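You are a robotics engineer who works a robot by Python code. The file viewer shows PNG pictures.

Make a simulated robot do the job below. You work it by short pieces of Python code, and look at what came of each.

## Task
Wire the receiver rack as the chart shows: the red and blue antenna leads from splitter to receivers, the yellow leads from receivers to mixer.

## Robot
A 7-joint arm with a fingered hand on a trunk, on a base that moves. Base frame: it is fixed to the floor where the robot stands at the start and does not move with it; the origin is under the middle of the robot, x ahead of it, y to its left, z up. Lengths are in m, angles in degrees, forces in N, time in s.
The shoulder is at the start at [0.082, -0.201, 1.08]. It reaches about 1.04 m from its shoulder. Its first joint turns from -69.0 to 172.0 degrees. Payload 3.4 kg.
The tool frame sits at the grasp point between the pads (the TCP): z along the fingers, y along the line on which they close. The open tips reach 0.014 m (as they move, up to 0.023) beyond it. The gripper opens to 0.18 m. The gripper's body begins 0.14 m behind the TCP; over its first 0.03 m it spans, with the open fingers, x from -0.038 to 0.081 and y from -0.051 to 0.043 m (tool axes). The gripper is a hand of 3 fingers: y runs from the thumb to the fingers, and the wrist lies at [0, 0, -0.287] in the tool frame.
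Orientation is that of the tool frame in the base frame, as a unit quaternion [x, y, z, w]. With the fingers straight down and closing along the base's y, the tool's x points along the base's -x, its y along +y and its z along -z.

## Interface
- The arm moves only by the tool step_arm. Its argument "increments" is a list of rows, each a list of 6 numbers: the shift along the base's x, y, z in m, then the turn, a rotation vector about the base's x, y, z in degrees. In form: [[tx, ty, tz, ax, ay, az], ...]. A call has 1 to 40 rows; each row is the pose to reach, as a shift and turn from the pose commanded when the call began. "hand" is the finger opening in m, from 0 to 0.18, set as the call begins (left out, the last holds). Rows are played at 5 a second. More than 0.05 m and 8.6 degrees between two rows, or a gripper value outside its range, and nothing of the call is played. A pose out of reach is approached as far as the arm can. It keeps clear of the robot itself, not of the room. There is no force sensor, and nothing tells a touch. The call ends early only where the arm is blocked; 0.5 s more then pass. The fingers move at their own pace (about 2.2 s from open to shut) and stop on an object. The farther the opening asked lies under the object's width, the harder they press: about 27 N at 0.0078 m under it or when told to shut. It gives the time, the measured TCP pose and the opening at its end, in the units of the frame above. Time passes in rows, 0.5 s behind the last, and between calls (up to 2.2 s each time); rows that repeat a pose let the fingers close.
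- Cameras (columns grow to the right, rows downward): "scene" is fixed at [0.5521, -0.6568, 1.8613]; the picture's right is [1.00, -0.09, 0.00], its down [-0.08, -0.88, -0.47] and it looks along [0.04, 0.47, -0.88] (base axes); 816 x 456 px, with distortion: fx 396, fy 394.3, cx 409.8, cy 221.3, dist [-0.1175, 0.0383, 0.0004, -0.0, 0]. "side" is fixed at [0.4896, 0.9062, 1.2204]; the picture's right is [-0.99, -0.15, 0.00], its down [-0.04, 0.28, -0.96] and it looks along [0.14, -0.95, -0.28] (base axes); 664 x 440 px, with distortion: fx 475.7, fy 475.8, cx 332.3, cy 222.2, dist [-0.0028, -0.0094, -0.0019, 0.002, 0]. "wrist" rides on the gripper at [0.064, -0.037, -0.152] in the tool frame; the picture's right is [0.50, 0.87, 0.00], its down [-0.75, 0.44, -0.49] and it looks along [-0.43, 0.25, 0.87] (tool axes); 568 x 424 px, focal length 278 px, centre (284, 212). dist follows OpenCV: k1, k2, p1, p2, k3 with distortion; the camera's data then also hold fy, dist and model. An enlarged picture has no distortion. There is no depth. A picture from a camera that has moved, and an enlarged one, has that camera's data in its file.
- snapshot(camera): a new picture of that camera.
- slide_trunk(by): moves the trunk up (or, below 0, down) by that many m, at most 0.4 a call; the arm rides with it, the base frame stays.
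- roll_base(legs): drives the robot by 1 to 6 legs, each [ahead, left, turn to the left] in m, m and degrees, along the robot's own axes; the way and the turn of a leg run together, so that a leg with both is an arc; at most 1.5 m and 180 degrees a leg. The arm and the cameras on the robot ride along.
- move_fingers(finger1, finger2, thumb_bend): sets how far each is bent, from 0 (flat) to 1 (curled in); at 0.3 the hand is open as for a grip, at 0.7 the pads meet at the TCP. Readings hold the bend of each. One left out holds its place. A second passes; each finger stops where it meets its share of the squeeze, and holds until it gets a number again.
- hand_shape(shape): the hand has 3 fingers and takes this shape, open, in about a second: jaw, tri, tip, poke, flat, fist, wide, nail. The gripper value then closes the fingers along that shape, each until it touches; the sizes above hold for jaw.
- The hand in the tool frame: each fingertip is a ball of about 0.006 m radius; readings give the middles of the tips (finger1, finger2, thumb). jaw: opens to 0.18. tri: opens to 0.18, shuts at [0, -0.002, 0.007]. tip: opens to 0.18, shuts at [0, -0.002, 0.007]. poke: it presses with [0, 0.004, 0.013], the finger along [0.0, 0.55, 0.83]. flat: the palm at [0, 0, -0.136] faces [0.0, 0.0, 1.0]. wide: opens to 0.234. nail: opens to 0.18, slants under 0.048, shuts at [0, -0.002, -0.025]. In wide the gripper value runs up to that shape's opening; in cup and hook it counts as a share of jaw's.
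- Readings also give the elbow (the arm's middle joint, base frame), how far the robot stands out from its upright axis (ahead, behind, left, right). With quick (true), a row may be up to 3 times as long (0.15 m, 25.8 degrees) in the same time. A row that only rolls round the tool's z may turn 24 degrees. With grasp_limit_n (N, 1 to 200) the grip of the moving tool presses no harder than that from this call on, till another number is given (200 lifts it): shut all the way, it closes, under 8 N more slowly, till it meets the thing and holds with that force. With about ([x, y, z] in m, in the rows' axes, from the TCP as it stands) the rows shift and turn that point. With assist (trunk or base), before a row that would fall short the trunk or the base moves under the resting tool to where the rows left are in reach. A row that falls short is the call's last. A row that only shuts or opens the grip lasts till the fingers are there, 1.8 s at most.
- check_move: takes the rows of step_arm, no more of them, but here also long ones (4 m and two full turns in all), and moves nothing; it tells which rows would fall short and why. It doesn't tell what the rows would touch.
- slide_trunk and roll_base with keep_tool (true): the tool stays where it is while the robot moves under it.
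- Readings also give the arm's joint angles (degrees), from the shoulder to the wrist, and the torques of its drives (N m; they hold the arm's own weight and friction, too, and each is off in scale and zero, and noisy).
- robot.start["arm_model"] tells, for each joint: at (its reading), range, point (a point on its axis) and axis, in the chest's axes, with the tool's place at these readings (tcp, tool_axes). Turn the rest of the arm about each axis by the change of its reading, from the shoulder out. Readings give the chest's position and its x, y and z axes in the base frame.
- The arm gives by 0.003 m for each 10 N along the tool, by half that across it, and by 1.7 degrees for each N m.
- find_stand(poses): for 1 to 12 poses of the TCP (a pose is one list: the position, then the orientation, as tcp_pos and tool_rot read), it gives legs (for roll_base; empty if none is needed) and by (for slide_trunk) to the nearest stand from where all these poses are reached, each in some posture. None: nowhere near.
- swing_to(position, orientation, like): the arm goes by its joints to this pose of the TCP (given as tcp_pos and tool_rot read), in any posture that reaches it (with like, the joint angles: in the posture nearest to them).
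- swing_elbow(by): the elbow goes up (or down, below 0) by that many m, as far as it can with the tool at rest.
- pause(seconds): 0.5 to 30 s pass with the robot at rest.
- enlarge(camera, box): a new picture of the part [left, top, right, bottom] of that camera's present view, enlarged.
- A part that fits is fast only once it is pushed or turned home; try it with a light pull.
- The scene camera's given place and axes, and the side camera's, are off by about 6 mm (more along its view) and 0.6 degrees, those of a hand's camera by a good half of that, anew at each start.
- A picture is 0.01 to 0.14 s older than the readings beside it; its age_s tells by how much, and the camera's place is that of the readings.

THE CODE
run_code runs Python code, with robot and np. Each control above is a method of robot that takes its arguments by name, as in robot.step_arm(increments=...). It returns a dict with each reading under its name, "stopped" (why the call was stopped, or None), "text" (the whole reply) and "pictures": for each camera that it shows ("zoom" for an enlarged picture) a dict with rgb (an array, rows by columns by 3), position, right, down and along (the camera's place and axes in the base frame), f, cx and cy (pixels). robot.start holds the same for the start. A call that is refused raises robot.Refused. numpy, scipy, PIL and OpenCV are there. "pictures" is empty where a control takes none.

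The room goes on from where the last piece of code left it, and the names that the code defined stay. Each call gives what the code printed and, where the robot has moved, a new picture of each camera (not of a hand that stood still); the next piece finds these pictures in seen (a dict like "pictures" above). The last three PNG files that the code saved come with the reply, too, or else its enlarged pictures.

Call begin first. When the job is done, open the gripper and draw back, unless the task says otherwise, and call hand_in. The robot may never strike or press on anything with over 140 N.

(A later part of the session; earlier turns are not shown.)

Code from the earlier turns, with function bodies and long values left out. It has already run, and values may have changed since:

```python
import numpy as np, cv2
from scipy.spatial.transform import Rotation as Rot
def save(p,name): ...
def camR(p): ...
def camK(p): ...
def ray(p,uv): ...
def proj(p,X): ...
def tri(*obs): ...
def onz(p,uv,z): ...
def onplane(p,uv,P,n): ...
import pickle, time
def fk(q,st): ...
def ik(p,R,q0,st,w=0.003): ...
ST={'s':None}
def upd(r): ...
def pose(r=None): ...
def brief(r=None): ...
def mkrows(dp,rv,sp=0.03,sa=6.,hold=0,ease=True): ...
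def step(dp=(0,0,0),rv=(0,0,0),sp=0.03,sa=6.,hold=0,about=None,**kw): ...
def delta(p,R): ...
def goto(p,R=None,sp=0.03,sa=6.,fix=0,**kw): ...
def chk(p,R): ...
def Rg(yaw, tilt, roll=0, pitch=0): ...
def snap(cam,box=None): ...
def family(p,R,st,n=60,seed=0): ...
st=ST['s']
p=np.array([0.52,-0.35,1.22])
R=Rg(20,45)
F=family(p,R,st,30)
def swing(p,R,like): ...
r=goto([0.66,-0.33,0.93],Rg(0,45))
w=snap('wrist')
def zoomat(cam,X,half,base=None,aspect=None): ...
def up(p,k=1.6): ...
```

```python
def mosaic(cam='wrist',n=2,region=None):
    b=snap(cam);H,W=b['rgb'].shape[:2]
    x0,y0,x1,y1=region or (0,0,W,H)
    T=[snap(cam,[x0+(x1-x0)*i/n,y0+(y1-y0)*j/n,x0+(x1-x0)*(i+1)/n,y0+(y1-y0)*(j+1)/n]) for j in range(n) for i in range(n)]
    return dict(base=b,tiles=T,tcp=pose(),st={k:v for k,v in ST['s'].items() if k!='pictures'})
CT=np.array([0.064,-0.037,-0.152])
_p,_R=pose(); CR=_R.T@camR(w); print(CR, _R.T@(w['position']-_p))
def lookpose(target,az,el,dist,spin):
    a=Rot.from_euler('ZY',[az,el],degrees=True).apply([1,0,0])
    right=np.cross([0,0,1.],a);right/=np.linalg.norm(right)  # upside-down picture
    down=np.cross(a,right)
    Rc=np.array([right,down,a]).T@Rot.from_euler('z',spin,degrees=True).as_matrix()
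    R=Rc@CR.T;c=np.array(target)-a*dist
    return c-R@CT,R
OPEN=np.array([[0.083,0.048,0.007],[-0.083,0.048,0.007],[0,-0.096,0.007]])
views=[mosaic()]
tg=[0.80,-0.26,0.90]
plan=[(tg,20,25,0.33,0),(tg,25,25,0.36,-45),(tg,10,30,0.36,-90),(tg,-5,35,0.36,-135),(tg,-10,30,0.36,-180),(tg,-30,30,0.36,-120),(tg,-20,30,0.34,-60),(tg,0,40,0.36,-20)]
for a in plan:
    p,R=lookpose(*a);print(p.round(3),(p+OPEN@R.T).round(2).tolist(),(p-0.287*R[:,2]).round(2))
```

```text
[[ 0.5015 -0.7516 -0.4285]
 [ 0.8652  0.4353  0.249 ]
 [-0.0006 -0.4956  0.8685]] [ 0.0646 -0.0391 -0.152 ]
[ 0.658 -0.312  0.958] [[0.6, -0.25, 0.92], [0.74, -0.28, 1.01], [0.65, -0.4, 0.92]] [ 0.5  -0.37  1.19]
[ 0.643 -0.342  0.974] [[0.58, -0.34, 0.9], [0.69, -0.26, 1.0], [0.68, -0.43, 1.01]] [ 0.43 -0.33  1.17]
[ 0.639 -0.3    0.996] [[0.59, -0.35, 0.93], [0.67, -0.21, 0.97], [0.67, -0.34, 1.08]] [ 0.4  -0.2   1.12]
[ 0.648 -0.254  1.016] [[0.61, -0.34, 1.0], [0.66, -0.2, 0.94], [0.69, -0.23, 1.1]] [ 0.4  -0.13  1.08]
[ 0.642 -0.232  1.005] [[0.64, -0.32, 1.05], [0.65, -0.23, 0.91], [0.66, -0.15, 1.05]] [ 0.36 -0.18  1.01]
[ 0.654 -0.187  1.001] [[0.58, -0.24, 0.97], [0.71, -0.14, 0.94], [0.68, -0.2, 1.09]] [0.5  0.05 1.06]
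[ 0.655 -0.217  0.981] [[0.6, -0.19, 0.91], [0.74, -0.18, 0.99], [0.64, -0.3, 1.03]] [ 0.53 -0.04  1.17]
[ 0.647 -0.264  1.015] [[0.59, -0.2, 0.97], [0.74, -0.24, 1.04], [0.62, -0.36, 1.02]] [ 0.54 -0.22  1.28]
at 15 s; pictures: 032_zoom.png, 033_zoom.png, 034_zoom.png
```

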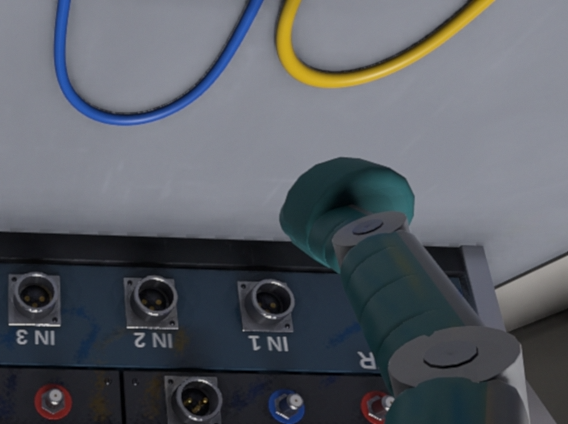

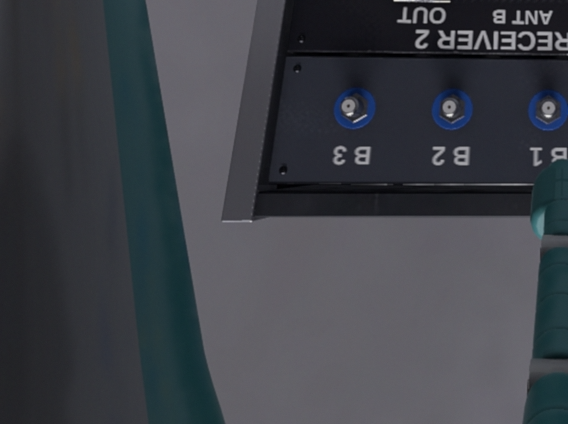

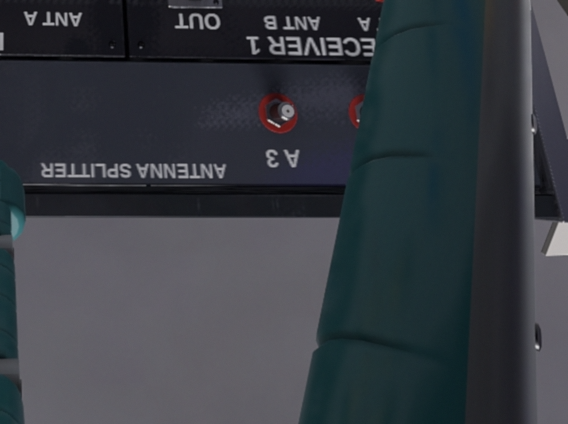

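```python
def rest(t=0.6):
    return upd(robot.pause(seconds=t))
rest(); brief(); print(robot.snapshot(camera='wrist').keys())
views=[mosaic()]
def camoff(v):
    p,R=v['tcp'];b=v['base'];return (R.T@(b['position']-p)).round(4), np.degrees(Rot.from_matrix(CR.T@R.T@camR(b)).as_rotvec()).round(2)
print(camoff(views[-1]))
for a in plan[:5]:
    p,R=lookpose(*a)
    c=chk(p,R).split('\n')[0]
    if 'every row' not in c: print(a,c); continue
    r=goto(p,R); brief(); rest(); brief()
    views.append(mosaic()); print(camoff(views[-1]))
save(np.hstack([cv2.resize(v['base']['rgb'],None,fx=.5,fy=.5) for v in views[1:]]),'a.png')
```

```text
t 16.0 tcp [0.6617, -0.3329, 0.9327] q [-64.6, 111.1, 60.0, 108.2, -121.0, 46.3, 173.5] bend [0.3, 0.3, 0.3] stopped None
dict_keys(['stopped', 'text', 'taken', 'pictures'])
(array([ 0.0646, -0.0392, -0.152 ]), array([-0.  ,  0.04,  0.  ]))
t 18.3 tcp [0.6559, -0.31, 0.9564] q [-52.5, 114.3, 45.4, 98.7, -85.5, 39.5, 130.7] bend [0.3, 0.3, 0.3] stopped None
t 18.9 tcp [0.6553, -0.31, 0.9548] q [-52.5, 114.2, 45.4, 98.8, -85.6, 39.4, 130.7] bend [0.3, 0.3, 0.3] stopped None
(array([ 0.0617, -0.0385, -0.1517]), array([0.24, 0.01, 0.09]))
t 21.5 tcp [0.6432, -0.342, 0.974] q [-39.0, 116.8, 34.0, 113.6, -121.6, 43.2, 126.3] bend [0.3, 0.3, 0.3] stopped None
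t 22.1 tcp [0.6433, -0.3421, 0.9739] q [-39.1, 116.7, 34.0, 113.6, -121.8, 43.1, 126.3] bend [0.3, 0.3, 0.3] stopped None
(array([ 0.0629, -0.0397, -0.1525]), array([0.18, 0.  , 0.06]))
t 24.5 tcp [0.6394, -0.2993, 0.9955] q [-50.1, 138.6, 40.8, 125.1, -146.1, 78.1, 135.2] bend [0.3, 0.3, 0.3] stopped None
t 25.1 tcp [0.6395, -0.2991, 0.9953] q [-50.1, 138.7, 40.8, 125.1, -146.2, 78.2, 135.3] bend [0.3, 0.3, 0.3] stopped None
(array([ 0.0632, -0.0373, -0.151 ]), array([ 0.16, -0.11,  0.03]))
t 27.7 tcp [0.648, -0.2547, 1.0164] q [-59.9, 147.5, 48.4, 125.1, -154.8, 98.6, 103.5] bend [0.3, 0.3, 0.3] stopped None
t 28.3 tcp [0.6482, -0.2549, 1.017] q [-60.2, 147.0, 49.0, 125.3, -155.1, 98.9, 102.9] bend [0.3, 0.3, 0.3] stopped None
(array([ 0.0657, -0.0367, -0.152 ]), array([ 0.2 , -0.06,  0.1 ]))
([0.8, -0.26, 0.9], -10, 30, 0.36, -180) would fall short: row 3, 4, 5, 6 (row 3: joint 2, 5 at its end (1 is at the shoulder); short by 0.006 m and 6.0 degrees; another posture of the arm reaches the last pose; with assist the robot looks for a place from which the rows are in reach)
at 28 s; pictures: scene, wrist, side, a.png
```

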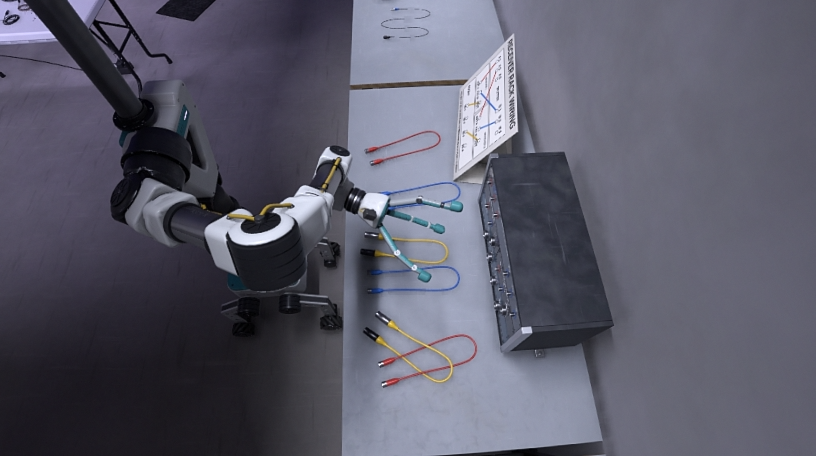

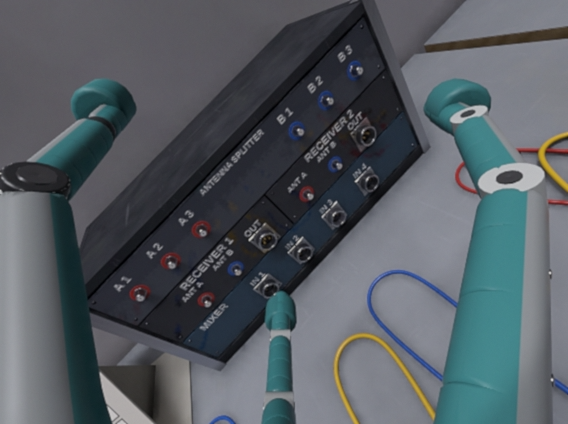

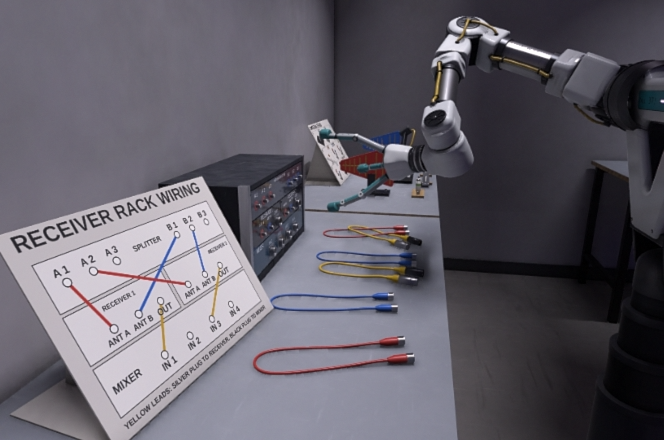

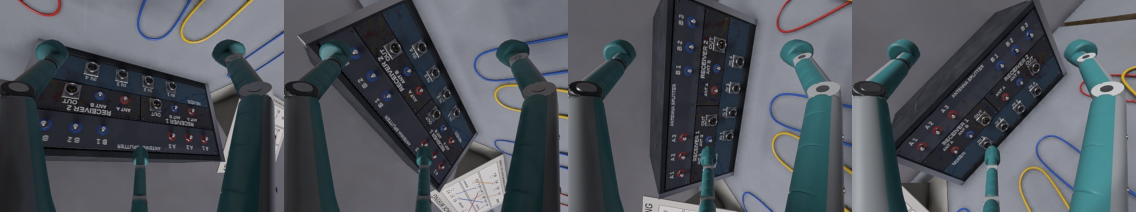

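```python
for a in plan[5:]+[([0.80,-0.15,0.90],0,25,0.33,0)]:
    p,R=lookpose(*a)
    c=chk(p,R).split('\n')[0]
    if 'every row' not in c: print(a,c); continue
    r=goto(p,R); rest(); brief()
    views.append(mosaic()); print(camoff(views[-1]))
save(np.hstack([cv2.resize(v['base']['rgb'],None,fx=.5,fy=.5) for v in views[5:]]),'a.png')
```

```text
([0.8, -0.26, 0.9], -30, 30, 0.36, -120) would fall short: row 2, 3, 4, 5 (row 2: joint 1, 2 at its end (1 is at the shoulder); short by 0.015 m and 8.0 degrees; another posture of the arm reaches the last pose; with assist the robot looks for a place from which the rows are in reach)
([0.8, -0.26, 0.9], -20, 30, 0.34, -60) would fall short: row 3, 4, 5, 6, 7, 8, 9, 10 (row 3: joint 1, 2 at its end (1 is at the shoulder); short by 0.006 m and 7.0 degrees; another posture of the arm reaches the last pose; with assist the robot looks for a place from which the rows are in reach)
t 33.5 tcp [0.647, -0.2649, 1.0145] q [-53.0, 133.9, 59.1, 93.8, -91.0, 74.2, 149.4] bend [0.3, 0.3, 0.3] stopped None
(array([ 0.0632, -0.0377, -0.1513]), array([ 0.16, -0.19,  0.04]))
([0.8, -0.15, 0.9], 0, 25, 0.33, 0) would fall short: row 4, 5 (row 4: joint 1, 7 at its end (1 is at the shoulder); short by 0.03 m and 6.0 degrees; another posture of the arm reaches the last pose; with assist the robot looks for a place from which the rows are in reach)
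at 33 s; pictures: scene, wrist, side, a.png
```

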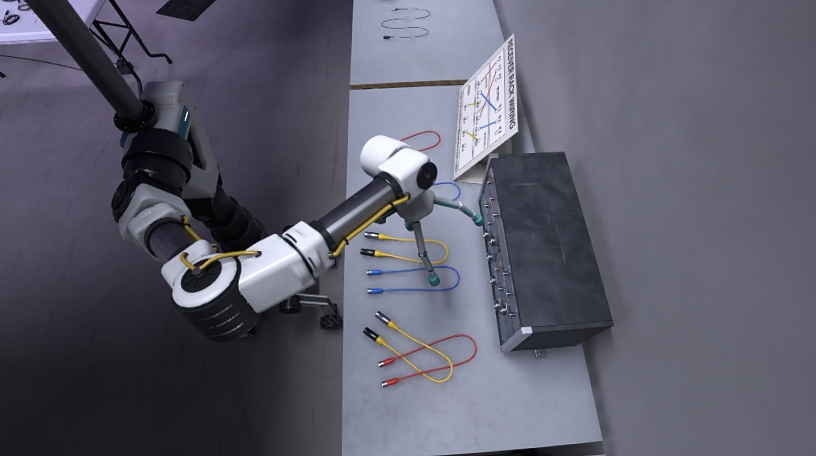

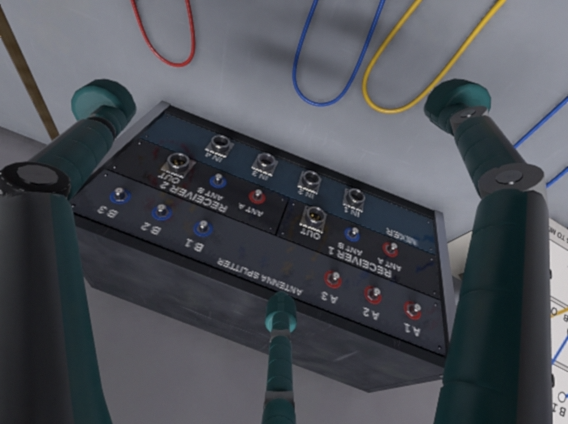

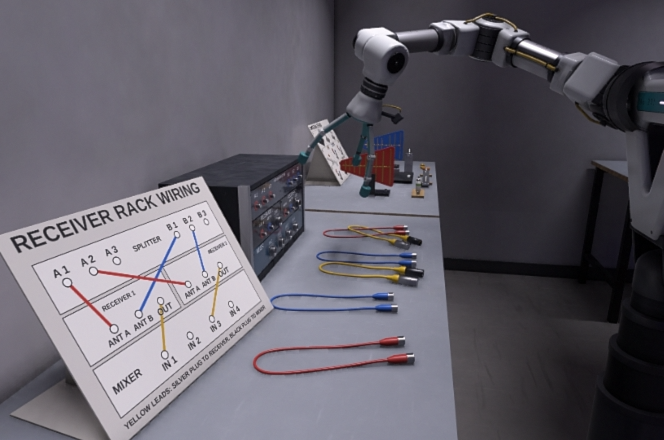

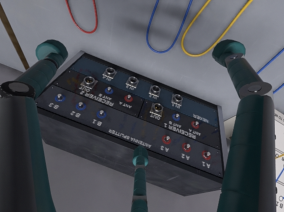

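```python
def rackframe(x0,yaw):
    n=Rot.from_euler('z',yaw,degrees=True).apply([1,0,0]);e=np.cross(n,[0,0,1.]) # e: to the viewer's right
    return np.array([x0,-0.26,0.9]),n,e
def ortho(tiles,O,e,u,res,W,H):
    a=(np.arange(W)-W/2)*res;b=(H/2-np.arange(H))*res
    P=O+a[None,:,None]*e+b[:,None,None]*np.array(u)
    out=np.zeros((H,W,3),np.uint8)
    for t in tiles:
        Xc=(P-np.array(t['position']))@camR(t)
        mx=(Xc[...,0]/Xc[...,2]*t['f']+t['cx']).astype(np.float32);my=(Xc[...,1]/Xc[...,2]*t['f']+t['cy']).astype(np.float32)
        h,w_=t['rgb'].shape[:2];m=(mx>-1)&(mx<w_)&(my>-1)&(my<h)&(Xc[...,2]>0)
        im=cv2.remap(np.asarray(t['rgb']),mx,my,cv2.INTER_LINEAR,borderMode=cv2.BORDER_REPLICATE);out[m]=im[m]
    return out
O,nn,ee=rackframe(0.806,-2.7)
OR=[ortho(v['tiles'],O,ee,[0,0,1.],0.0005,1000,520) for v in views]
save(np.vstack([np.hstack(OR[0:2]),np.hstack(OR[2:4]),np.hstack(OR[4:6])]),'a.png')
print([(t['f'],t['cx'],t['cy']) for t in views[0]['tiles']])
```

```text
[(556.8, 568.0, 424.0), (556.8, 0.0, 424.0), (556.8, 568.0, 0.0), (556.8, 0.0, 0.0)]
at 33 s; pictures: a.png
```

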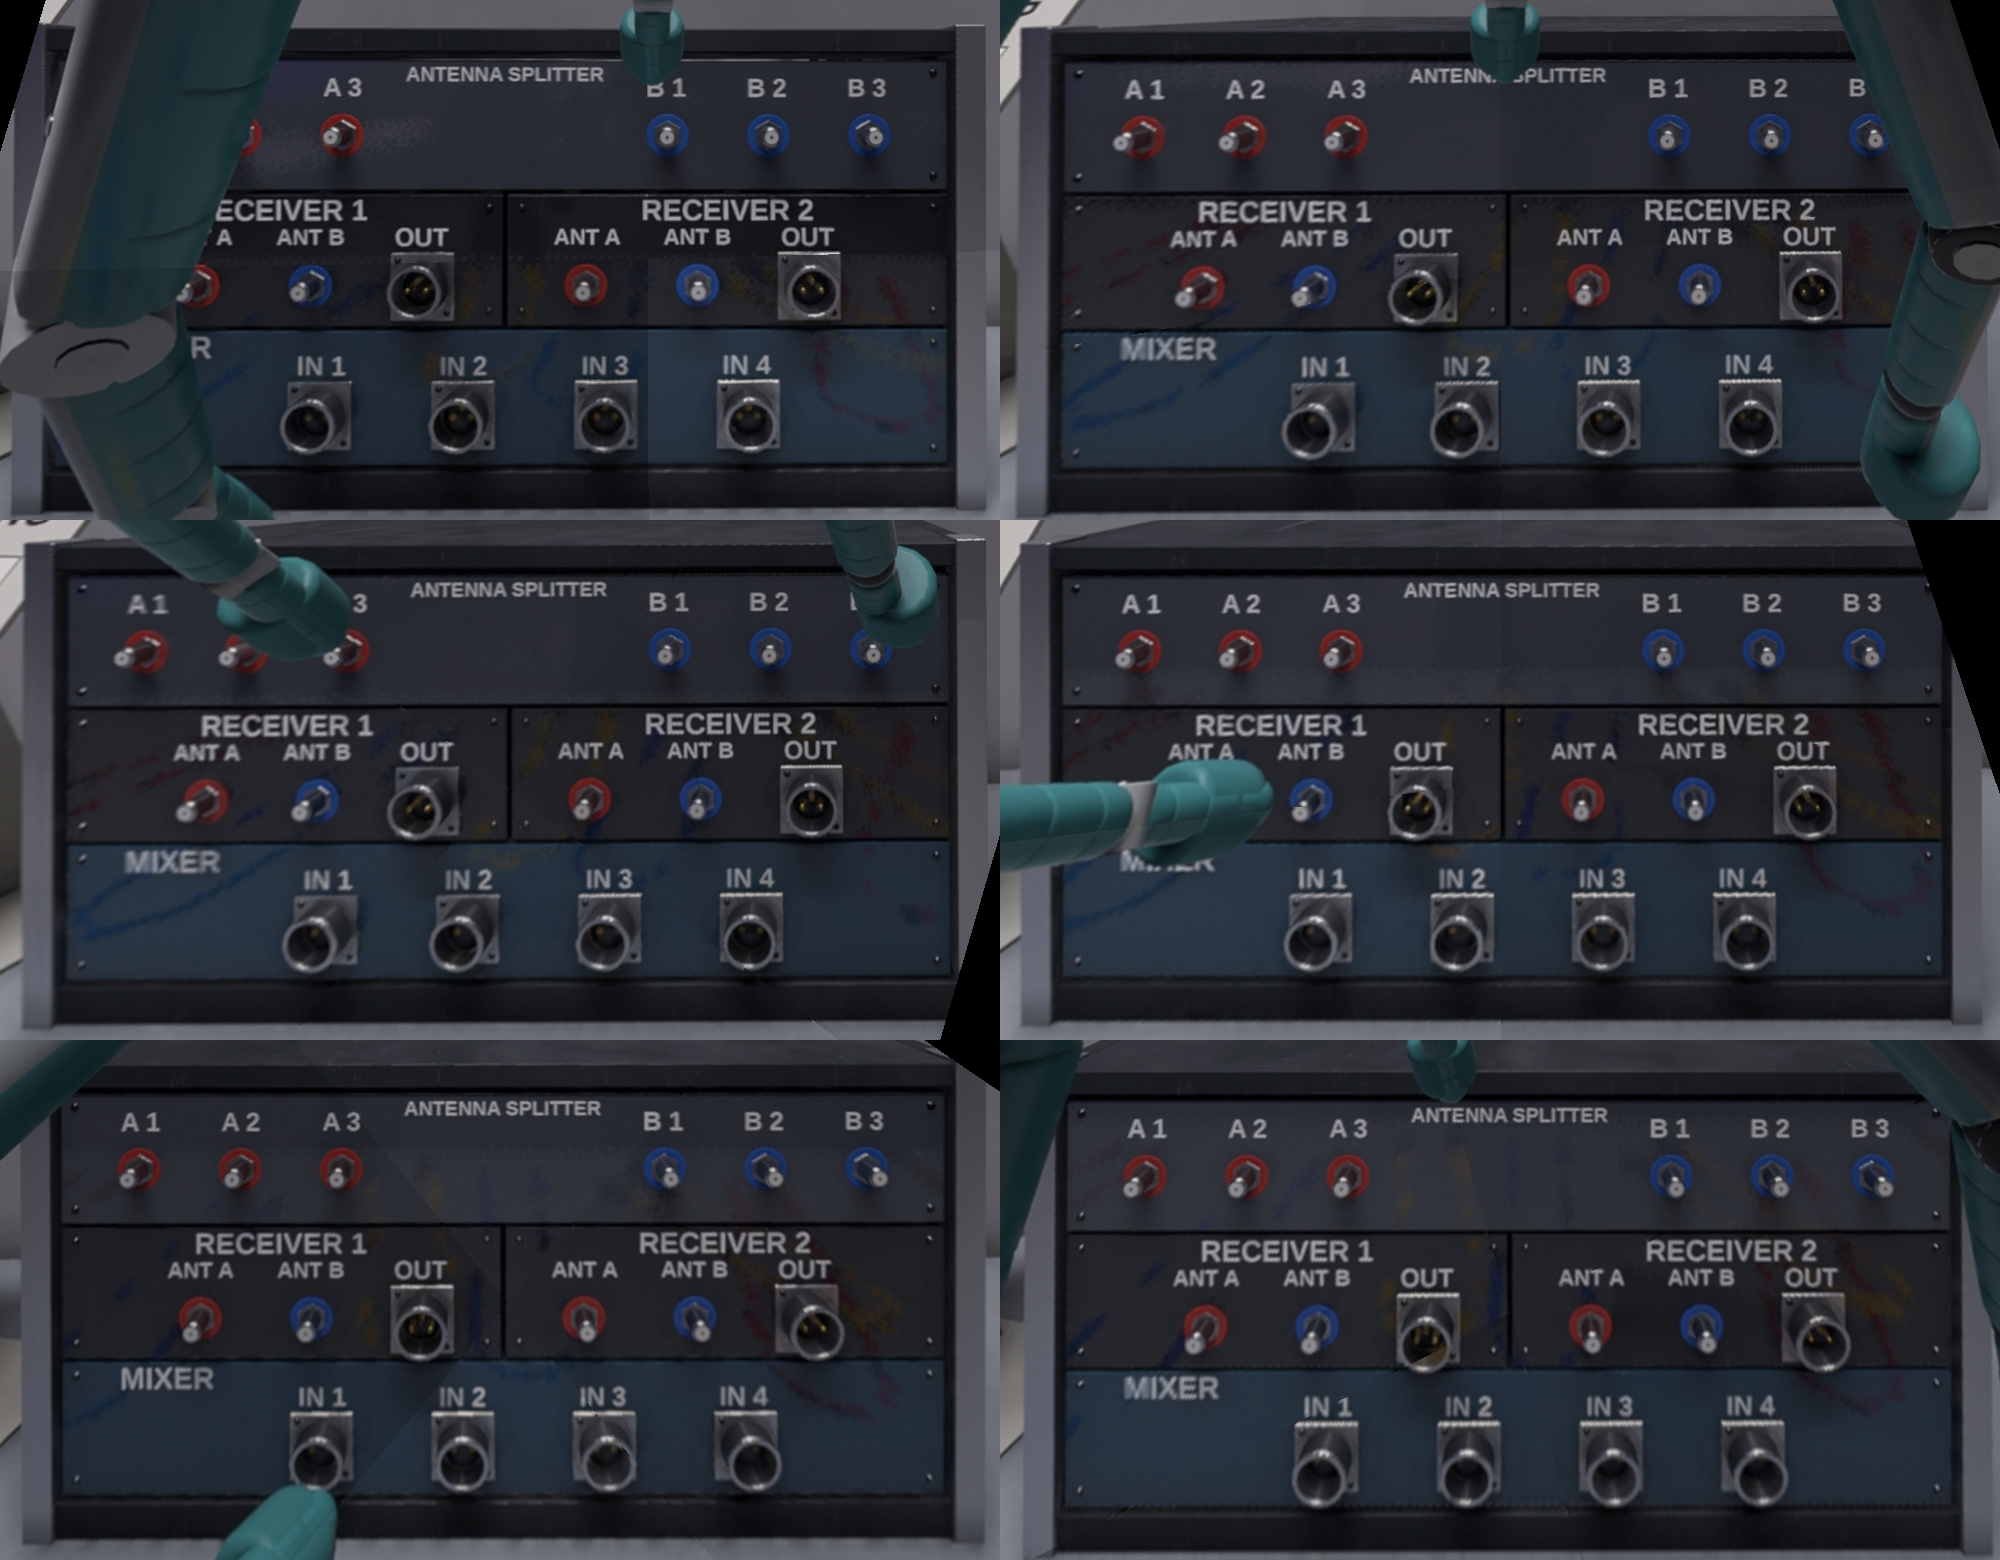

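```python
def ortho(tiles,O,e,u,res,W,H):
    a=(np.arange(W)-W/2)*res;b=(H/2-np.arange(H))*res
    P=O+a[None,:,None]*e+b[:,None,None]*np.array(u)
    out=np.zeros((H,W,3),np.uint8)
    for t in tiles:
        Xc=(P-np.array(t['position']))@camR(t)
        mx=(Xc[...,0]/Xc[...,2]*t['f']+t['cx']-.5).astype(np.float32);my=(Xc[...,1]/Xc[...,2]*t['f']+t['cy']-.5).astype(np.float32)
        h,w_=t['rgb'].shape[:2];m=(mx>-1)&(mx<w_)&(my>-1)&(my<h)&(Xc[...,2]>0)
        im=cv2.remap(np.asarray(t['rgb']),mx,my,cv2.INTER_LINEAR,borderMode=cv2.BORDER_REPLICATE);out[m]=im[m]
    return out
UZ=np.array([0,0,1.])
OR=[ortho(v['tiles'],O,ee,UZ,0.0005,1000,520) for v in views]
G=[cv2.cvtColor(o,cv2.COLOR_RGB2GRAY).astype(np.float32) for o in OR]
feat=[(140,82,24,13),(241,82,24,13),(342,82,24,13),(440,68,38,11),(560,68,42,11),(663,81,24,13),(764,81,24,13),(864,81,24,13),
(225,204,34,13),(335,204,34,13),(200,230,35,11),(311,230,35,11),(420,230,30,11),(670,203,34,13),(780,203,34,13),(585,230,35,11),(694,230,35,11),(804,229,30,11),
(167,339,50,14),(322,357,28,12),(462,357,28,12),(603,357,28,12),(745,356,28,12)]
def match(g,tpl,x,y,s=22):
    h,w_=tpl.shape;hw,hh=w_//2,h//2
    if y-hh-s<0 or x-hw-s<0: return None
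    win=g[y-hh-s:y+hh+s+1,x-hw-s:x+hw+s+1]
    c=cv2.matchTemplate(win,tpl,cv2.TM_CCOEFF_NORMED);_,mv,_,(i,j)=cv2.minMaxLoc(c)
    if i in(0,c.shape[1]-1) or j in(0,c.shape[0]-1): return None
    di=0.5*(c[j,i-1]-c[j,i+1])/(c[j,i-1]-2*c[j,i]+c[j,i+1]);dj=0.5*(c[j-1,i]-c[j+1,i])/(c[j-1,i]-2*c[j,i]+c[j+1,i])
    return x+i-s+di,y+j-s+dj,mv
TPL=[G[4][y-b:y+b+1,x-a:x+a+1] for x,y,a,b in feat]
obs=[]
for vi,v in enumerate(views):
    for fi,(x,y,a,b) in enumerate(feat):
        m=match(G[vi],TPL[fi],x,y)
        if m and m[2]>0.9:
            P=O+(m[0]-500)*0.0005*ee+(260-m[1])*0.0005*UZ
            Xc=(P-v['base']['position'])@camR(v['base']);obs.append((vi,fi,Xc[:2]/Xc[2]))
print(len(obs),np.bincount([o[0] for o in obs]))
from scipy.optimize import least_squares
def BA(mode,sp=0.0005,sr=0.1):
    nv=len(views);nf=len(feat)
    base=[(v['base']['position'],camR(v['base'])) if mode=='cam' else (v['tcp'][0]+v['tcp'][1]@CT,v['tcp'][1]@CR) for v in views]
    def unpack(x): return x[:6],x[6:8],x[8:8+2*nf].reshape(-1,2),x[8+2*nf:].reshape(-1,6)
    def f(x):
        he,pl,F,dv=unpack(x);O2,n2,e2=rackframe(pl[0],pl[1]);P=O2+F[:,:1]*e2+F[:,1:]*UZ
        cams=[(c+R@he[:3]+dv[i,:3],R@Rot.from_rotvec(np.radians(he[3:]+dv[i,3:])).as_matrix()) for i,(c,R) in enumerate(base)]
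        res=[]
        for vi,fi,n in obs:
            Xc=(P[fi]-cams[vi][0])@cams[vi][1];res+=list((Xc[:2]/Xc[2]-n)*557/0.15)
        return np.r_[res,(dv[:,:3]/sp).ravel(),(dv[:,3:]/sr).ravel(),he[:3]/0.004,he[3:]/0.4]
    x0=np.r_[np.zeros(6),0.806,-2.7,np.array([[(x-500)*.0005,(260-y)*.0005] for x,y,a,b in feat]).ravel(),np.zeros(6*nv)]
    s=least_squares(f,x0,x_scale='jac',loss='soft_l1',f_scale=2);he,pl,F,dv=unpack(s.x)
    cov=np.sqrt(np.diag(np.linalg.inv(s.jac.T@s.jac)))
    print(mode,'rms px',np.sqrt(np.mean(s.fun[:2*len(obs)]**2))*.15,'he',he,'sd',cov[:8],'plane',pl);print((dv*[1e3,1e3,1e3,1,1,1]).round(2))
    return he,pl,F,dv
sol=BA('cam');sol2=BA('tcp',0.001,0.15)
```

```text
126 [17 22 20 21 23 23]
cam rms px 0.02624876382243676 he [ 0.0026 -0.0015  0.003  -0.3832 -0.0706 -0.1957] sd [0.0004 0.0004 0.0023 0.0607 0.0557 0.1664 0.0013 0.1216] plane [ 0.804  -2.3025]
[[ 0.26 -0.29  0.21  0.02 -0.06  0.04]
 [-0.45 -0.08  0.1  -0.04  0.    0.02]
 [ 0.48  0.65 -1.12 -0.04  0.02  0.03]
 [-0.36 -1.28  0.75  0.04  0.03  0.01]
 [ 0.6   0.41 -0.76 -0.01  0.   -0.04]
 [-0.49  0.22  0.5   0.01  0.   -0.08]]
tcp rms px 0.024169827196895557 he [ 0.0021 -0.0014  0.0001 -0.2482 -0.149   0.1534] sd [0.0007 0.0006 0.0031 0.0848 0.0787 0.2202 0.0021 0.1504] plane [ 0.8033 -2.4552]
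[[-0.99 -0.27 -0.68 -0.04 -0.02  0.  ]
 [ 0.78  0.04  0.21 -0.03  0.05  0.05]
 [ 0.54  0.46  0.07 -0.06 -0.02  0.03]
 [ 0.34 -0.16  0.46  0.04 -0.01 -0.  ]
 [-0.52 -0.59 -0.3   0.02  0.03  0.01]
 [-0.19  0.52  0.21  0.03 -0.04 -0.08]]
at 33 s; pictures: none, as the robot has not moved
```

```python
def basecam(v,mode='avg'):
    b=v['base'] if 'base' in v else v
    c1,R1=np.array(b['position']),camR(b);c2,R2=v['tcp'][0]+v['tcp'][1]@CT,v['tcp'][1]@CR
    return (c1+c2)/2,Rot.from_matrix([R1,R2]).mean().as_matrix()
def BA(sp=0.0006,sr=0.1):
    nv=len(views);nf=len(feat);base=[basecam(v) for v in views]
    def unpack(x): return x[:6],x[6:8],x[8:8+2*nf].reshape(-1,2),x[8+2*nf:].reshape(-1,6)
    def cams_(he,dv): return [(c+R@he[:3]+dv[i,:3],R@Rot.from_rotvec(np.radians(he[3:]+dv[i,3:])).as_matrix()) for i,(c,R) in enumerate(base)]
    def f(x):
        he,pl,F,dv=unpack(x);O2,n2,e2=rackframe(pl[0],pl[1]);P=O2+F[:,:1]*e2+F[:,1:]*UZ
        cams=cams_(he,dv);res=[]
        for vi,fi,n in obs:
            Xc=(P[fi]-cams[vi][0])@cams[vi][1];res+=list((Xc[:2]/Xc[2]-n)*557/0.08)
        return np.r_[res,(dv[:,:3]/sp).ravel(),(dv[:,3:]/sr).ravel(),he[:3]/0.004,he[3:]/0.4]
    x0=np.r_[np.zeros(6),0.806,-2.7,np.array([[(x-500)*.0005,(260-y)*.0005] for x,y,a,b in feat]).ravel(),np.zeros(6*nv)]
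    s=least_squares(f,x0,x_scale='jac',loss='soft_l1',f_scale=2);he,pl,F,dv=unpack(s.x)
    cov=np.sqrt(np.diag(np.linalg.inv(s.jac.T@s.jac)))
    print('rms px',np.sqrt(np.mean(s.fun[:2*len(obs)]**2))*.08,'he',he,'sd',cov[:8],'plane',pl);print((dv*[1e3,1e3,1e3,1,1,1]).round(2))
    return he,pl,F,cams_(he,dv)
HE,PL,FF,CAMS=BA()
RO,RN,RE=rackframe(*PL)
def setcam(t,c,R):
    t=dict(t);t['position']=c;t['right'],t['down'],t['along']=R.T;return t
VT=[[setcam(t,*CAMS[i]) for t in v['tiles']] for i,v in enumerate(views)]
print((FF*1000).round(1).tolist())
# reference orthophoto and templates
REF=ortho(VT[4],RO,RE,UZ,0.0005,1000,520)
# depth sweep for socket fronts
S0={'A1':(-180,65),'A2':(-129,65),'A3':(-79,65),'B1':(83,65),'B2':(134,65),'B3':(184,65),'R1A':(-149,-10),'R1B':(-94,-10),'R2A':(43,-10),'R2B':(98,-10),'R1O':(-39,-10),'R2O':(154,-10),'I1':(-89,-74),'I2':(-18,-74),'I3':(53,-74),'I4':(124,-74)}
rows=[]
for nm in ['B1','R2O','I3']:
  for d in [0.012,0.016]:
    a,b=S0[nm];rows.append(np.hstack([ortho(VT[i],RO+a*1e-3*RE+b*1e-3*UZ-d*RN,RE,UZ,0.0002,200,200) for i in range(6)]))
save(np.vstack(rows),'a.png')
```

```text
rms px 0.023636585803424648 he [ 0.0024 -0.0015  0.0013 -0.3208 -0.1125 -0.0028] sd [0.0004 0.0004 0.0024 0.0565 0.0526 0.1557 0.0013 0.0995] plane [ 0.8035 -2.3849]
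[[-0.35 -0.32 -0.16  0.   -0.04  0.02]
 [ 0.17  0.    0.16 -0.04  0.03  0.03]
 [ 0.48  0.63 -0.53 -0.06 -0.01  0.03]
 [ 0.02 -0.67  0.7   0.03  0.02  0.  ]
 [ 0.02  0.01 -0.55  0.01  0.02 -0.01]
 [-0.33  0.34  0.4   0.03 -0.02 -0.08]]
[[-178.4, 87.4], [-128.4, 87.3], [-78.4, 87.1], [-29.8, 93.9], [29.6, 93.8], [80.6, 87.2], [130.6, 87.1], [180.1, 86.9], [-136.6, 26.7], [-82.0, 26.6], [-149.0, 13.8], [-94.0, 13.7], [-40.0, 13.5], [84.0, 26.6], [138.5, 26.5], [41.8, 13.3], [95.8, 13.2], [150.4, 13.5], [-165.6, -40.3], [-88.8, -49.5], [-19.3, -49.7], [50.6, -49.9], [121.1, -49.6]]
at 33 s; pictures: a.png
```

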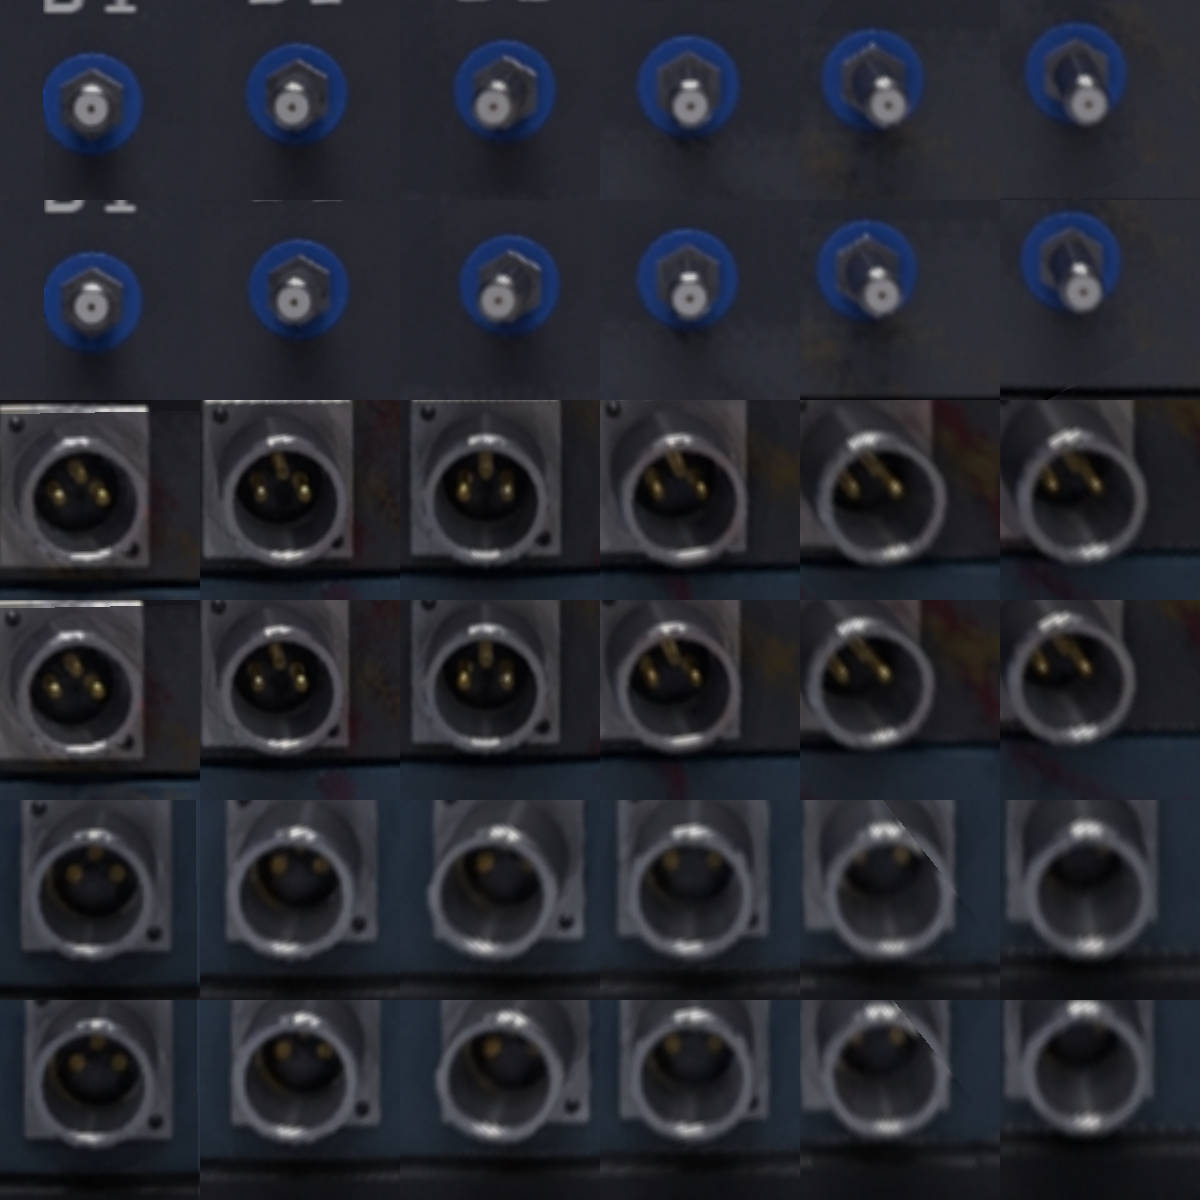

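```python
def ringscore(g,res,r_in,r_out,disc=False):
    n=int((r_out+0.0015)/res);yy,xx=np.mgrid[-n:n+1,-n:n+1];rr=np.hypot(xx,yy)*res
    t=((rr>r_in)&(rr<r_out)).astype(np.float32);t=cv2.GaussianBlur(t,(0,0),1.5)
    mask=((rr>r_in-0.0015)&(rr<r_out+0.0012)).astype(np.float32)
    t0=(t-(t*mask).sum()/mask.sum())*mask
    c=cv2.filter2D(g,-1,t0/np.abs(t0).sum(),borderType=cv2.BORDER_REPLICATE);return c
def peak(c,x,y,s):
    x=int(x);y=int(y);w_=c[y-s:y+s+1,x-s:x+s+1];j,i=np.unravel_index(np.argmax(w_),w_.shape);i+=x-s;j+=y-s
    di=0.5*(c[j,i-1]-c[j,i+1])/(c[j,i-1]-2*c[j,i]+c[j,i+1]);dj=0.5*(c[j-1,i]-c[j+1,i])/(c[j-1,i]-2*c[j,i]+c[j+1,i])
    return i+di,j+dj,c[j,i]
SOCK={}
for nm,(a,b) in S0.items():
    xlr=nm[0]=='I' or nm[-1]=='O';d=0.011;rs=[]
    for i in range(6):
        C=RO+a*1e-3*RE+b*1e-3*UZ-d*RN
        o=ortho(VT[i],C,RE,UZ,0.0002,240,240);g=np.minimum(o.min(2).astype(np.float32),110 if xlr else 140)
        c=ringscore(g,0.0002,0.0106,0.0126) if xlr else ringscore(g,0.0002,0.0008,0.0033)
        x,y,v=peak(c,120,120,28)
        P=C+(x-120)*0.0002*RE+(120-y)*0.0002*UZ
        if v>(8 if xlr else 12): rs.append((CAMS[i][0],(P-CAMS[i][0])/np.linalg.norm(P-CAMS[i][0])))
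    for it in range(3):
        A=sum(np.eye(3)-np.outer(v,v) for o,v in rs);bb=sum((np.eye(3)-np.outer(v,v))@o for o,v in rs);X=np.linalg.solve(A,bb)
        e=np.array([np.linalg.norm(np.cross(X-o,v)) for o,v in rs])
        if e.max()>0.0005 and len(rs)>3: rs.pop(int(e.argmax()))
        else: break
    SOCK[nm]=X;print(nm,X,(np.array([RE,UZ,-RN])@(X-RO)*1000).round(2),(e*1000).round(2))
```

```text
A1 [ 0.8004 -0.0806  0.9633] [-179.1    63.32   10.6 ] [0.05 0.04 0.02 0.06 0.05]
A2 [ 0.7983 -0.1306  0.9633] [-129.04   63.28   10.64] [0.02 0.02 0.03 0.02 0.02]
A3 [ 0.7962 -0.1807  0.9631] [-78.97  63.15  10.6 ] [0.05 0.08 0.14 0.02 0.03 0.03]
B1 [ 0.7895 -0.3406  0.963 ] [81.07 63.02 10.68] [0.07 0.05 0.04 0.08 0.04 0.06]
B2 [ 0.7874 -0.3905  0.963 ] [131.11  63.01  10.71] [0.11 0.08 0.07 0.08 0.09 0.04]
B3 [ 0.7855 -0.4406  0.9629] [181.18  62.92  10.53] [0.08 0.06 0.07 0.05 0.06 0.03]
R1A [ 0.7991 -0.1104  0.8892] [-149.25  -10.81   10.66] [0.05 0.02 0.02 0.01]
R1B [ 0.7968 -0.1655  0.8891] [-94.18 -10.88  10.67] [0.03 0.07 0.05 0.09 0.08 0.04]
R2A [ 0.7913 -0.3005  0.8889] [ 40.98 -11.12  10.56] [0.01 0.06 0.03 0.03 0.   0.05]
R2B [ 0.7888 -0.3555  0.8889] [ 96.04 -11.08  10.7 ] [0.06 0.04 0.03 0.07 0.09 0.08]
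R1O [ 0.7942 -0.2206  0.8895] [-38.97 -10.47  10.93] [0.22 0.06 0.13 0.06 0.04 0.12]
R2O [ 0.7864 -0.4105  0.8893] [151.08 -10.69  10.88] [0.16 0.06 0.02 0.02 0.15 0.09]
I1 [ 0.7963 -0.1705  0.8264] [-89.09 -73.6   10.92] [0.16 0.08 0.08 0.09 0.1  0.09]
I2 [ 0.7934 -0.2405  0.8264] [-19.06 -73.65  10.93] [0.13 0.06 0.05 0.05 0.04 0.05]
I3 [ 0.7904 -0.3105  0.8264] [ 50.98 -73.6   11.06] [0.07 0.08 0.1  0.05 0.07 0.1 ]
I4 [ 0.7877 -0.3805  0.8261] [121.02 -73.87  10.8 ] [0.04 0.02 0.05 0.04 0.06 0.06]
at 33 s; pictures: none, as the robot has not moved
```

```python
pickle.dump(dict(SOCK=SOCK,HE=HE,PL=PL,FF=FF,REF=REF),open('cal.pkl','wb'))
r=goto([0.58,-0.26,1.06],Rg(20,20)); brief(); st=ST['s']
p=np.array([0.55,-0.2,1.0]);R=Rg(90,10)
for q,e in family(p,R,st,30): print('   ',q.round(),e.round(2))
print(chk(p,R))
```

```text
t 35.0 tcp [0.5803, -0.2586, 1.0609] q [-46.1, 119.7, 59.0, 100.9, -76.7, 71.9, 136.4] bend [0.3, 0.3, 0.3] stopped None
    [  74.   48.  -49.  114.   92. -110.  -88.] [ 0.31 -0.47  1.12]
    [ -44.  134.   50.  112.  120.  -67. -100.] [ 0.27 -0.47  1.37]
    [ -41.  136.   47.  112.  123.  -64. -101.] [ 0.26 -0.46  1.39]
    [  70.   43.  -41.   91. -100.  115.   69.] [ 0.32 -0.45  1.1 ]
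    [  70.   43.  -41.   91. -100.  115.   69.] [ 0.32 -0.45  1.1 ]
    [ 90.  52. -72.  91. -84.  98.  70.] [ 0.3  -0.49  1.19]
    [ 96.  53. -81.  91. -81.  94.  69.] [ 0.3  -0.49  1.21]
    [-53. 131.  53.  93. -60.  73.  62.] [ 0.28 -0.48  1.33]
    [-52. 131.  51.  93. -59.  73.  62.] [ 0.28 -0.48  1.33]
    [ 129.   49. -130.   93.  -59.   72.   62.] [ 0.28 -0.48  1.34]
    [ 130.   48. -131.   93.  -58.   72.   61.] [ 0.28 -0.47  1.34]
    [-50. 132.  48.  93. -58.  71.  61.] [ 0.28 -0.47  1.34]
    [-39. 140.  29.  95. -45.  62.  53.] [ 0.27 -0.44  1.4 ]
    [-35. 144.  21.  96. -37.  58.  48.] [ 0.27 -0.42  1.42]
    [146. -23. 146. 112.  55.  62. -24.] [ 0.29 -0.07  1.46]
    [146. -23. 146. 112.  55.  62. -24.] [ 0.29 -0.07  1.46]
    [146. -23. 146. 112.  55.  62. -24.] [ 0.29 -0.07  1.46]
    [146. -23. 146. 112.  55.  62. -24.] [ 0.29 -0.07  1.46]
every row is in reach
fingertips at the last pose, as now bent (base frame): [[0.467, -0.246, 0.985], [0.55, -0.105, 1.009], [0.634, -0.247, 0.985]]
at 35 s; pictures: scene, wrist, side
```

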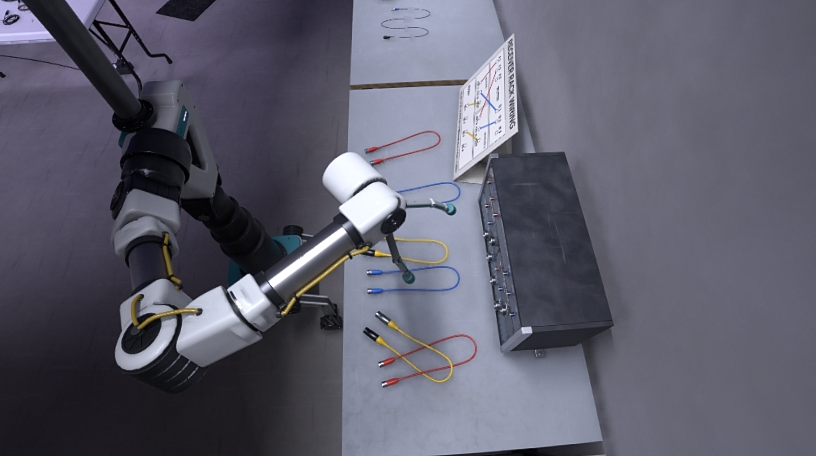

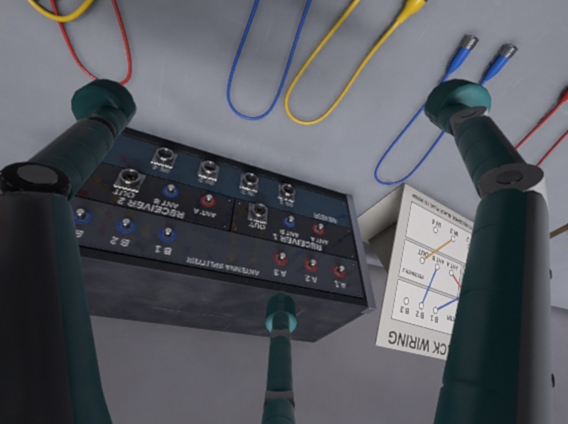

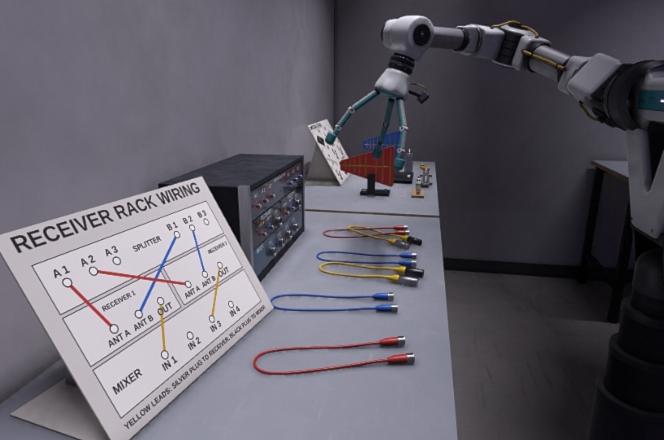

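```python
r=goto([0.52,-0.28,1.1],Rg(70,10)); brief()
try:
    r=swing([0.55,-0.2,1.05],Rg(90,10),[92,50,-70,91,-84,98,70]); brief()
except Exception as e: print(e)
print(ST['s']['text'])
```

```text
t 37.7 tcp [0.5199, -0.2805, 1.1001] q [-46.6, 118.9, 63.7, 93.8, -65.3, 90.2, 80.3] bend [0.3, 0.3, 0.3] stopped None
t 43.8 tcp [0.55, -0.2001, 1.0495] q [91.7, 49.8, -67.6, 89.3, -84.0, 104.5, 71.1] bend [0.3, 0.3, 0.3] stopped None
clock: 43.8
tcp_pos: [0.55, -0.2001, 1.0495]
tool_rot: [-0.499, 0.862, 0.075, 0.042]
finger_gap: 0.1797
shape: jaw
bend: [0.3, 0.3, 0.3]
fingertips: [[0.0835, 0.0483, 0.0073], [-0.0824, 0.048, 0.0072], [0.0001, -0.0966, 0.0066]]
joint angles: [91.7, 49.8, -67.6, 89.3, -84.0, 104.5, 71.1]
joint torques: [22.33, -0.21, 8.06, -0.15, 0.62, -0.09, -0.05]
elbow: [0.3125, -0.4755, 1.2054]
trunk travel left (down, up): [-0.305, 0.237]
robot x, y, heading: [-0.0001, 0.001, 0.1]
stands out: [0.647, 0.255, 0.235, 0.563]
chest position: [0.0236, -0.0058, 1.2007]
chest axes: [[0.9977, 0.0003, -0.0683], [0.0, 1.0, 0.0046], [0.0683, -0.0046, 0.9977]]
at 44 s; pictures: scene, wrist, side
```

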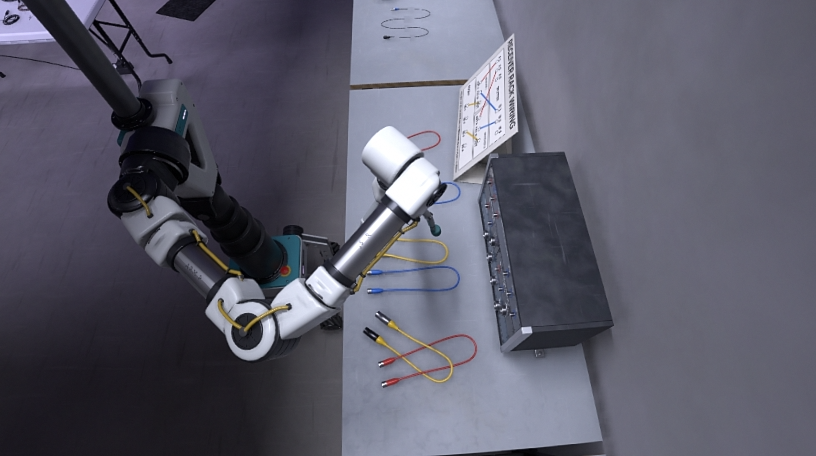

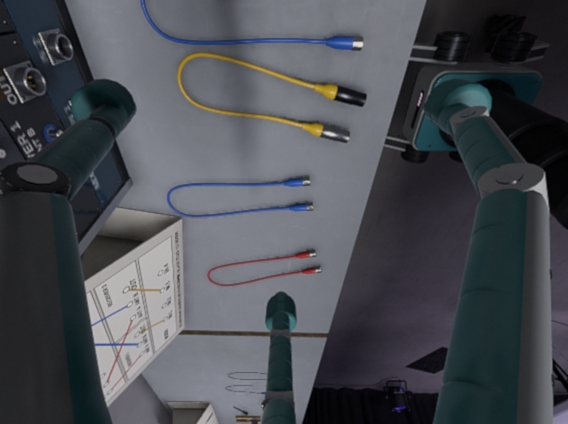

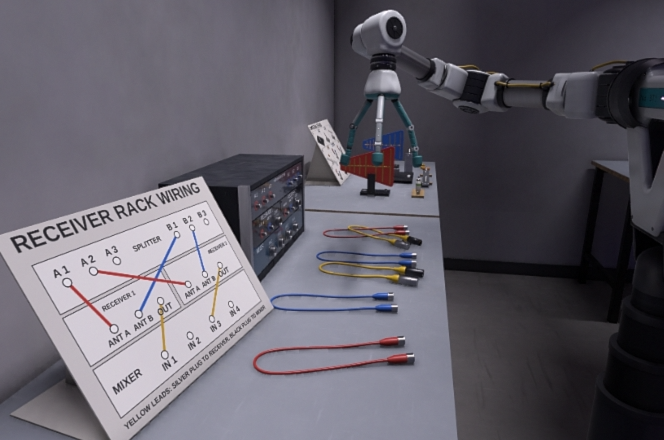

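```python
def wfix(t):
    c,R=basecam(t);return setcam(t,c+R@HE[:3],R@Rot.from_rotvec(np.radians(HE[3:])).as_matrix())
def wsnap(box=None): return wfix(snap('wrist',box))
def wzoom(X,half=48):
    b=wsnap();return wfix(zoomat('wrist',X,half,b))
rest()
z1=wzoom([0.47,-0.145,0.78],60)
for p,R in [([0.40,-0.14,0.87],Rg(15,15)),([0.42,-0.14,0.88],Rg(30,10))]: print(chk(p,R))
save(up(z1),'a.png')
```

```text
every row is in reach
fingertips at the last pose, as now bent (base frame): [[0.336, -0.071, 0.851], [0.491, -0.115, 0.889], [0.378, -0.232, 0.851]]
every row is in reach
fingertips at the last pose, as now bent (base frame): [[0.339, -0.091, 0.865], [0.503, -0.092, 0.891], [0.422, -0.236, 0.865]]
at 44 s; pictures: scene, wrist, side, a.png
```

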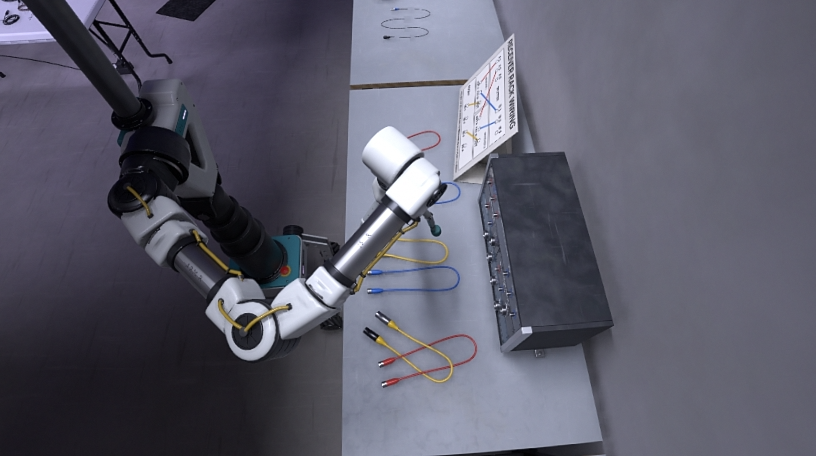

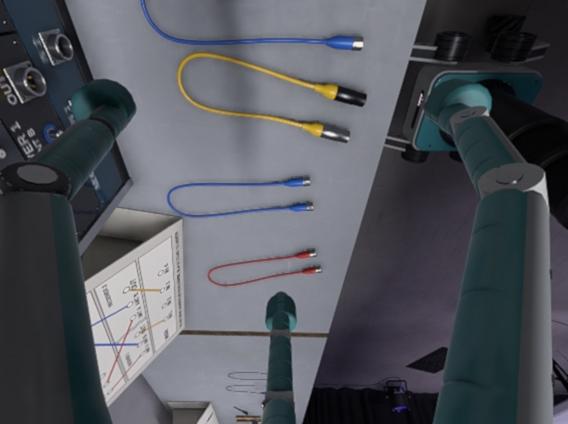

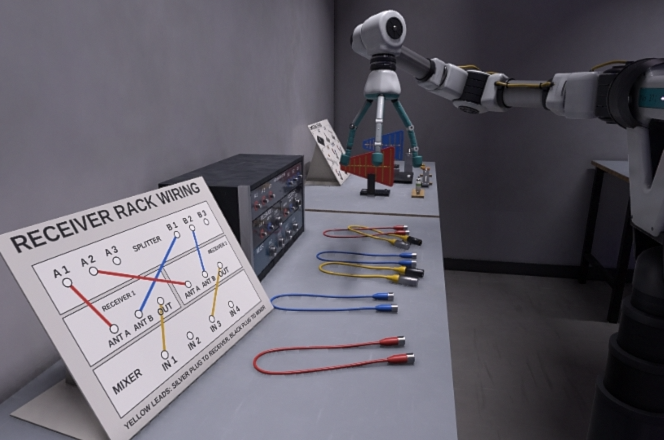

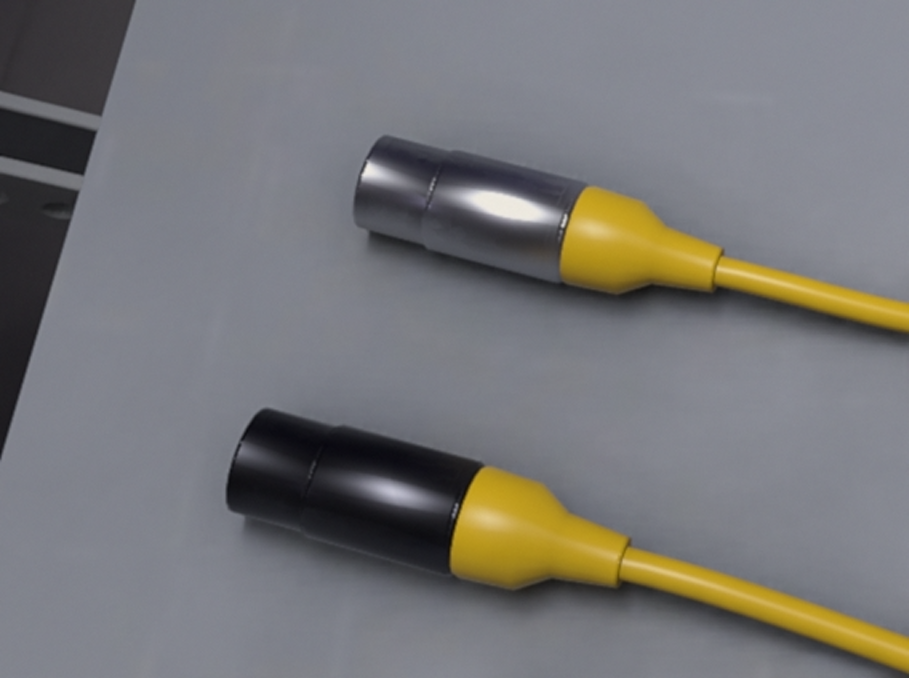

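```python
M0=mosaic(); 
r=goto([0.41,-0.15,0.87],Rg(15,15)); rest(); brief()
z2=wzoom([0.46,-0.145,0.78],70); M1=mosaic()
save(up(z2),'a.png')
save(up(wzoom([0.47,-0.26,0.78],70)),'b.png')
```

```text
t 48.5 tcp [0.4098, -0.1492, 0.8704] q [58.4, 55.0, -55.5, 133.0, -114.5, 97.5, 172.7] bend [0.3, 0.3, 0.3] stopped None
at 49 s; pictures: scene, wrist, side, a.png, b.png
```

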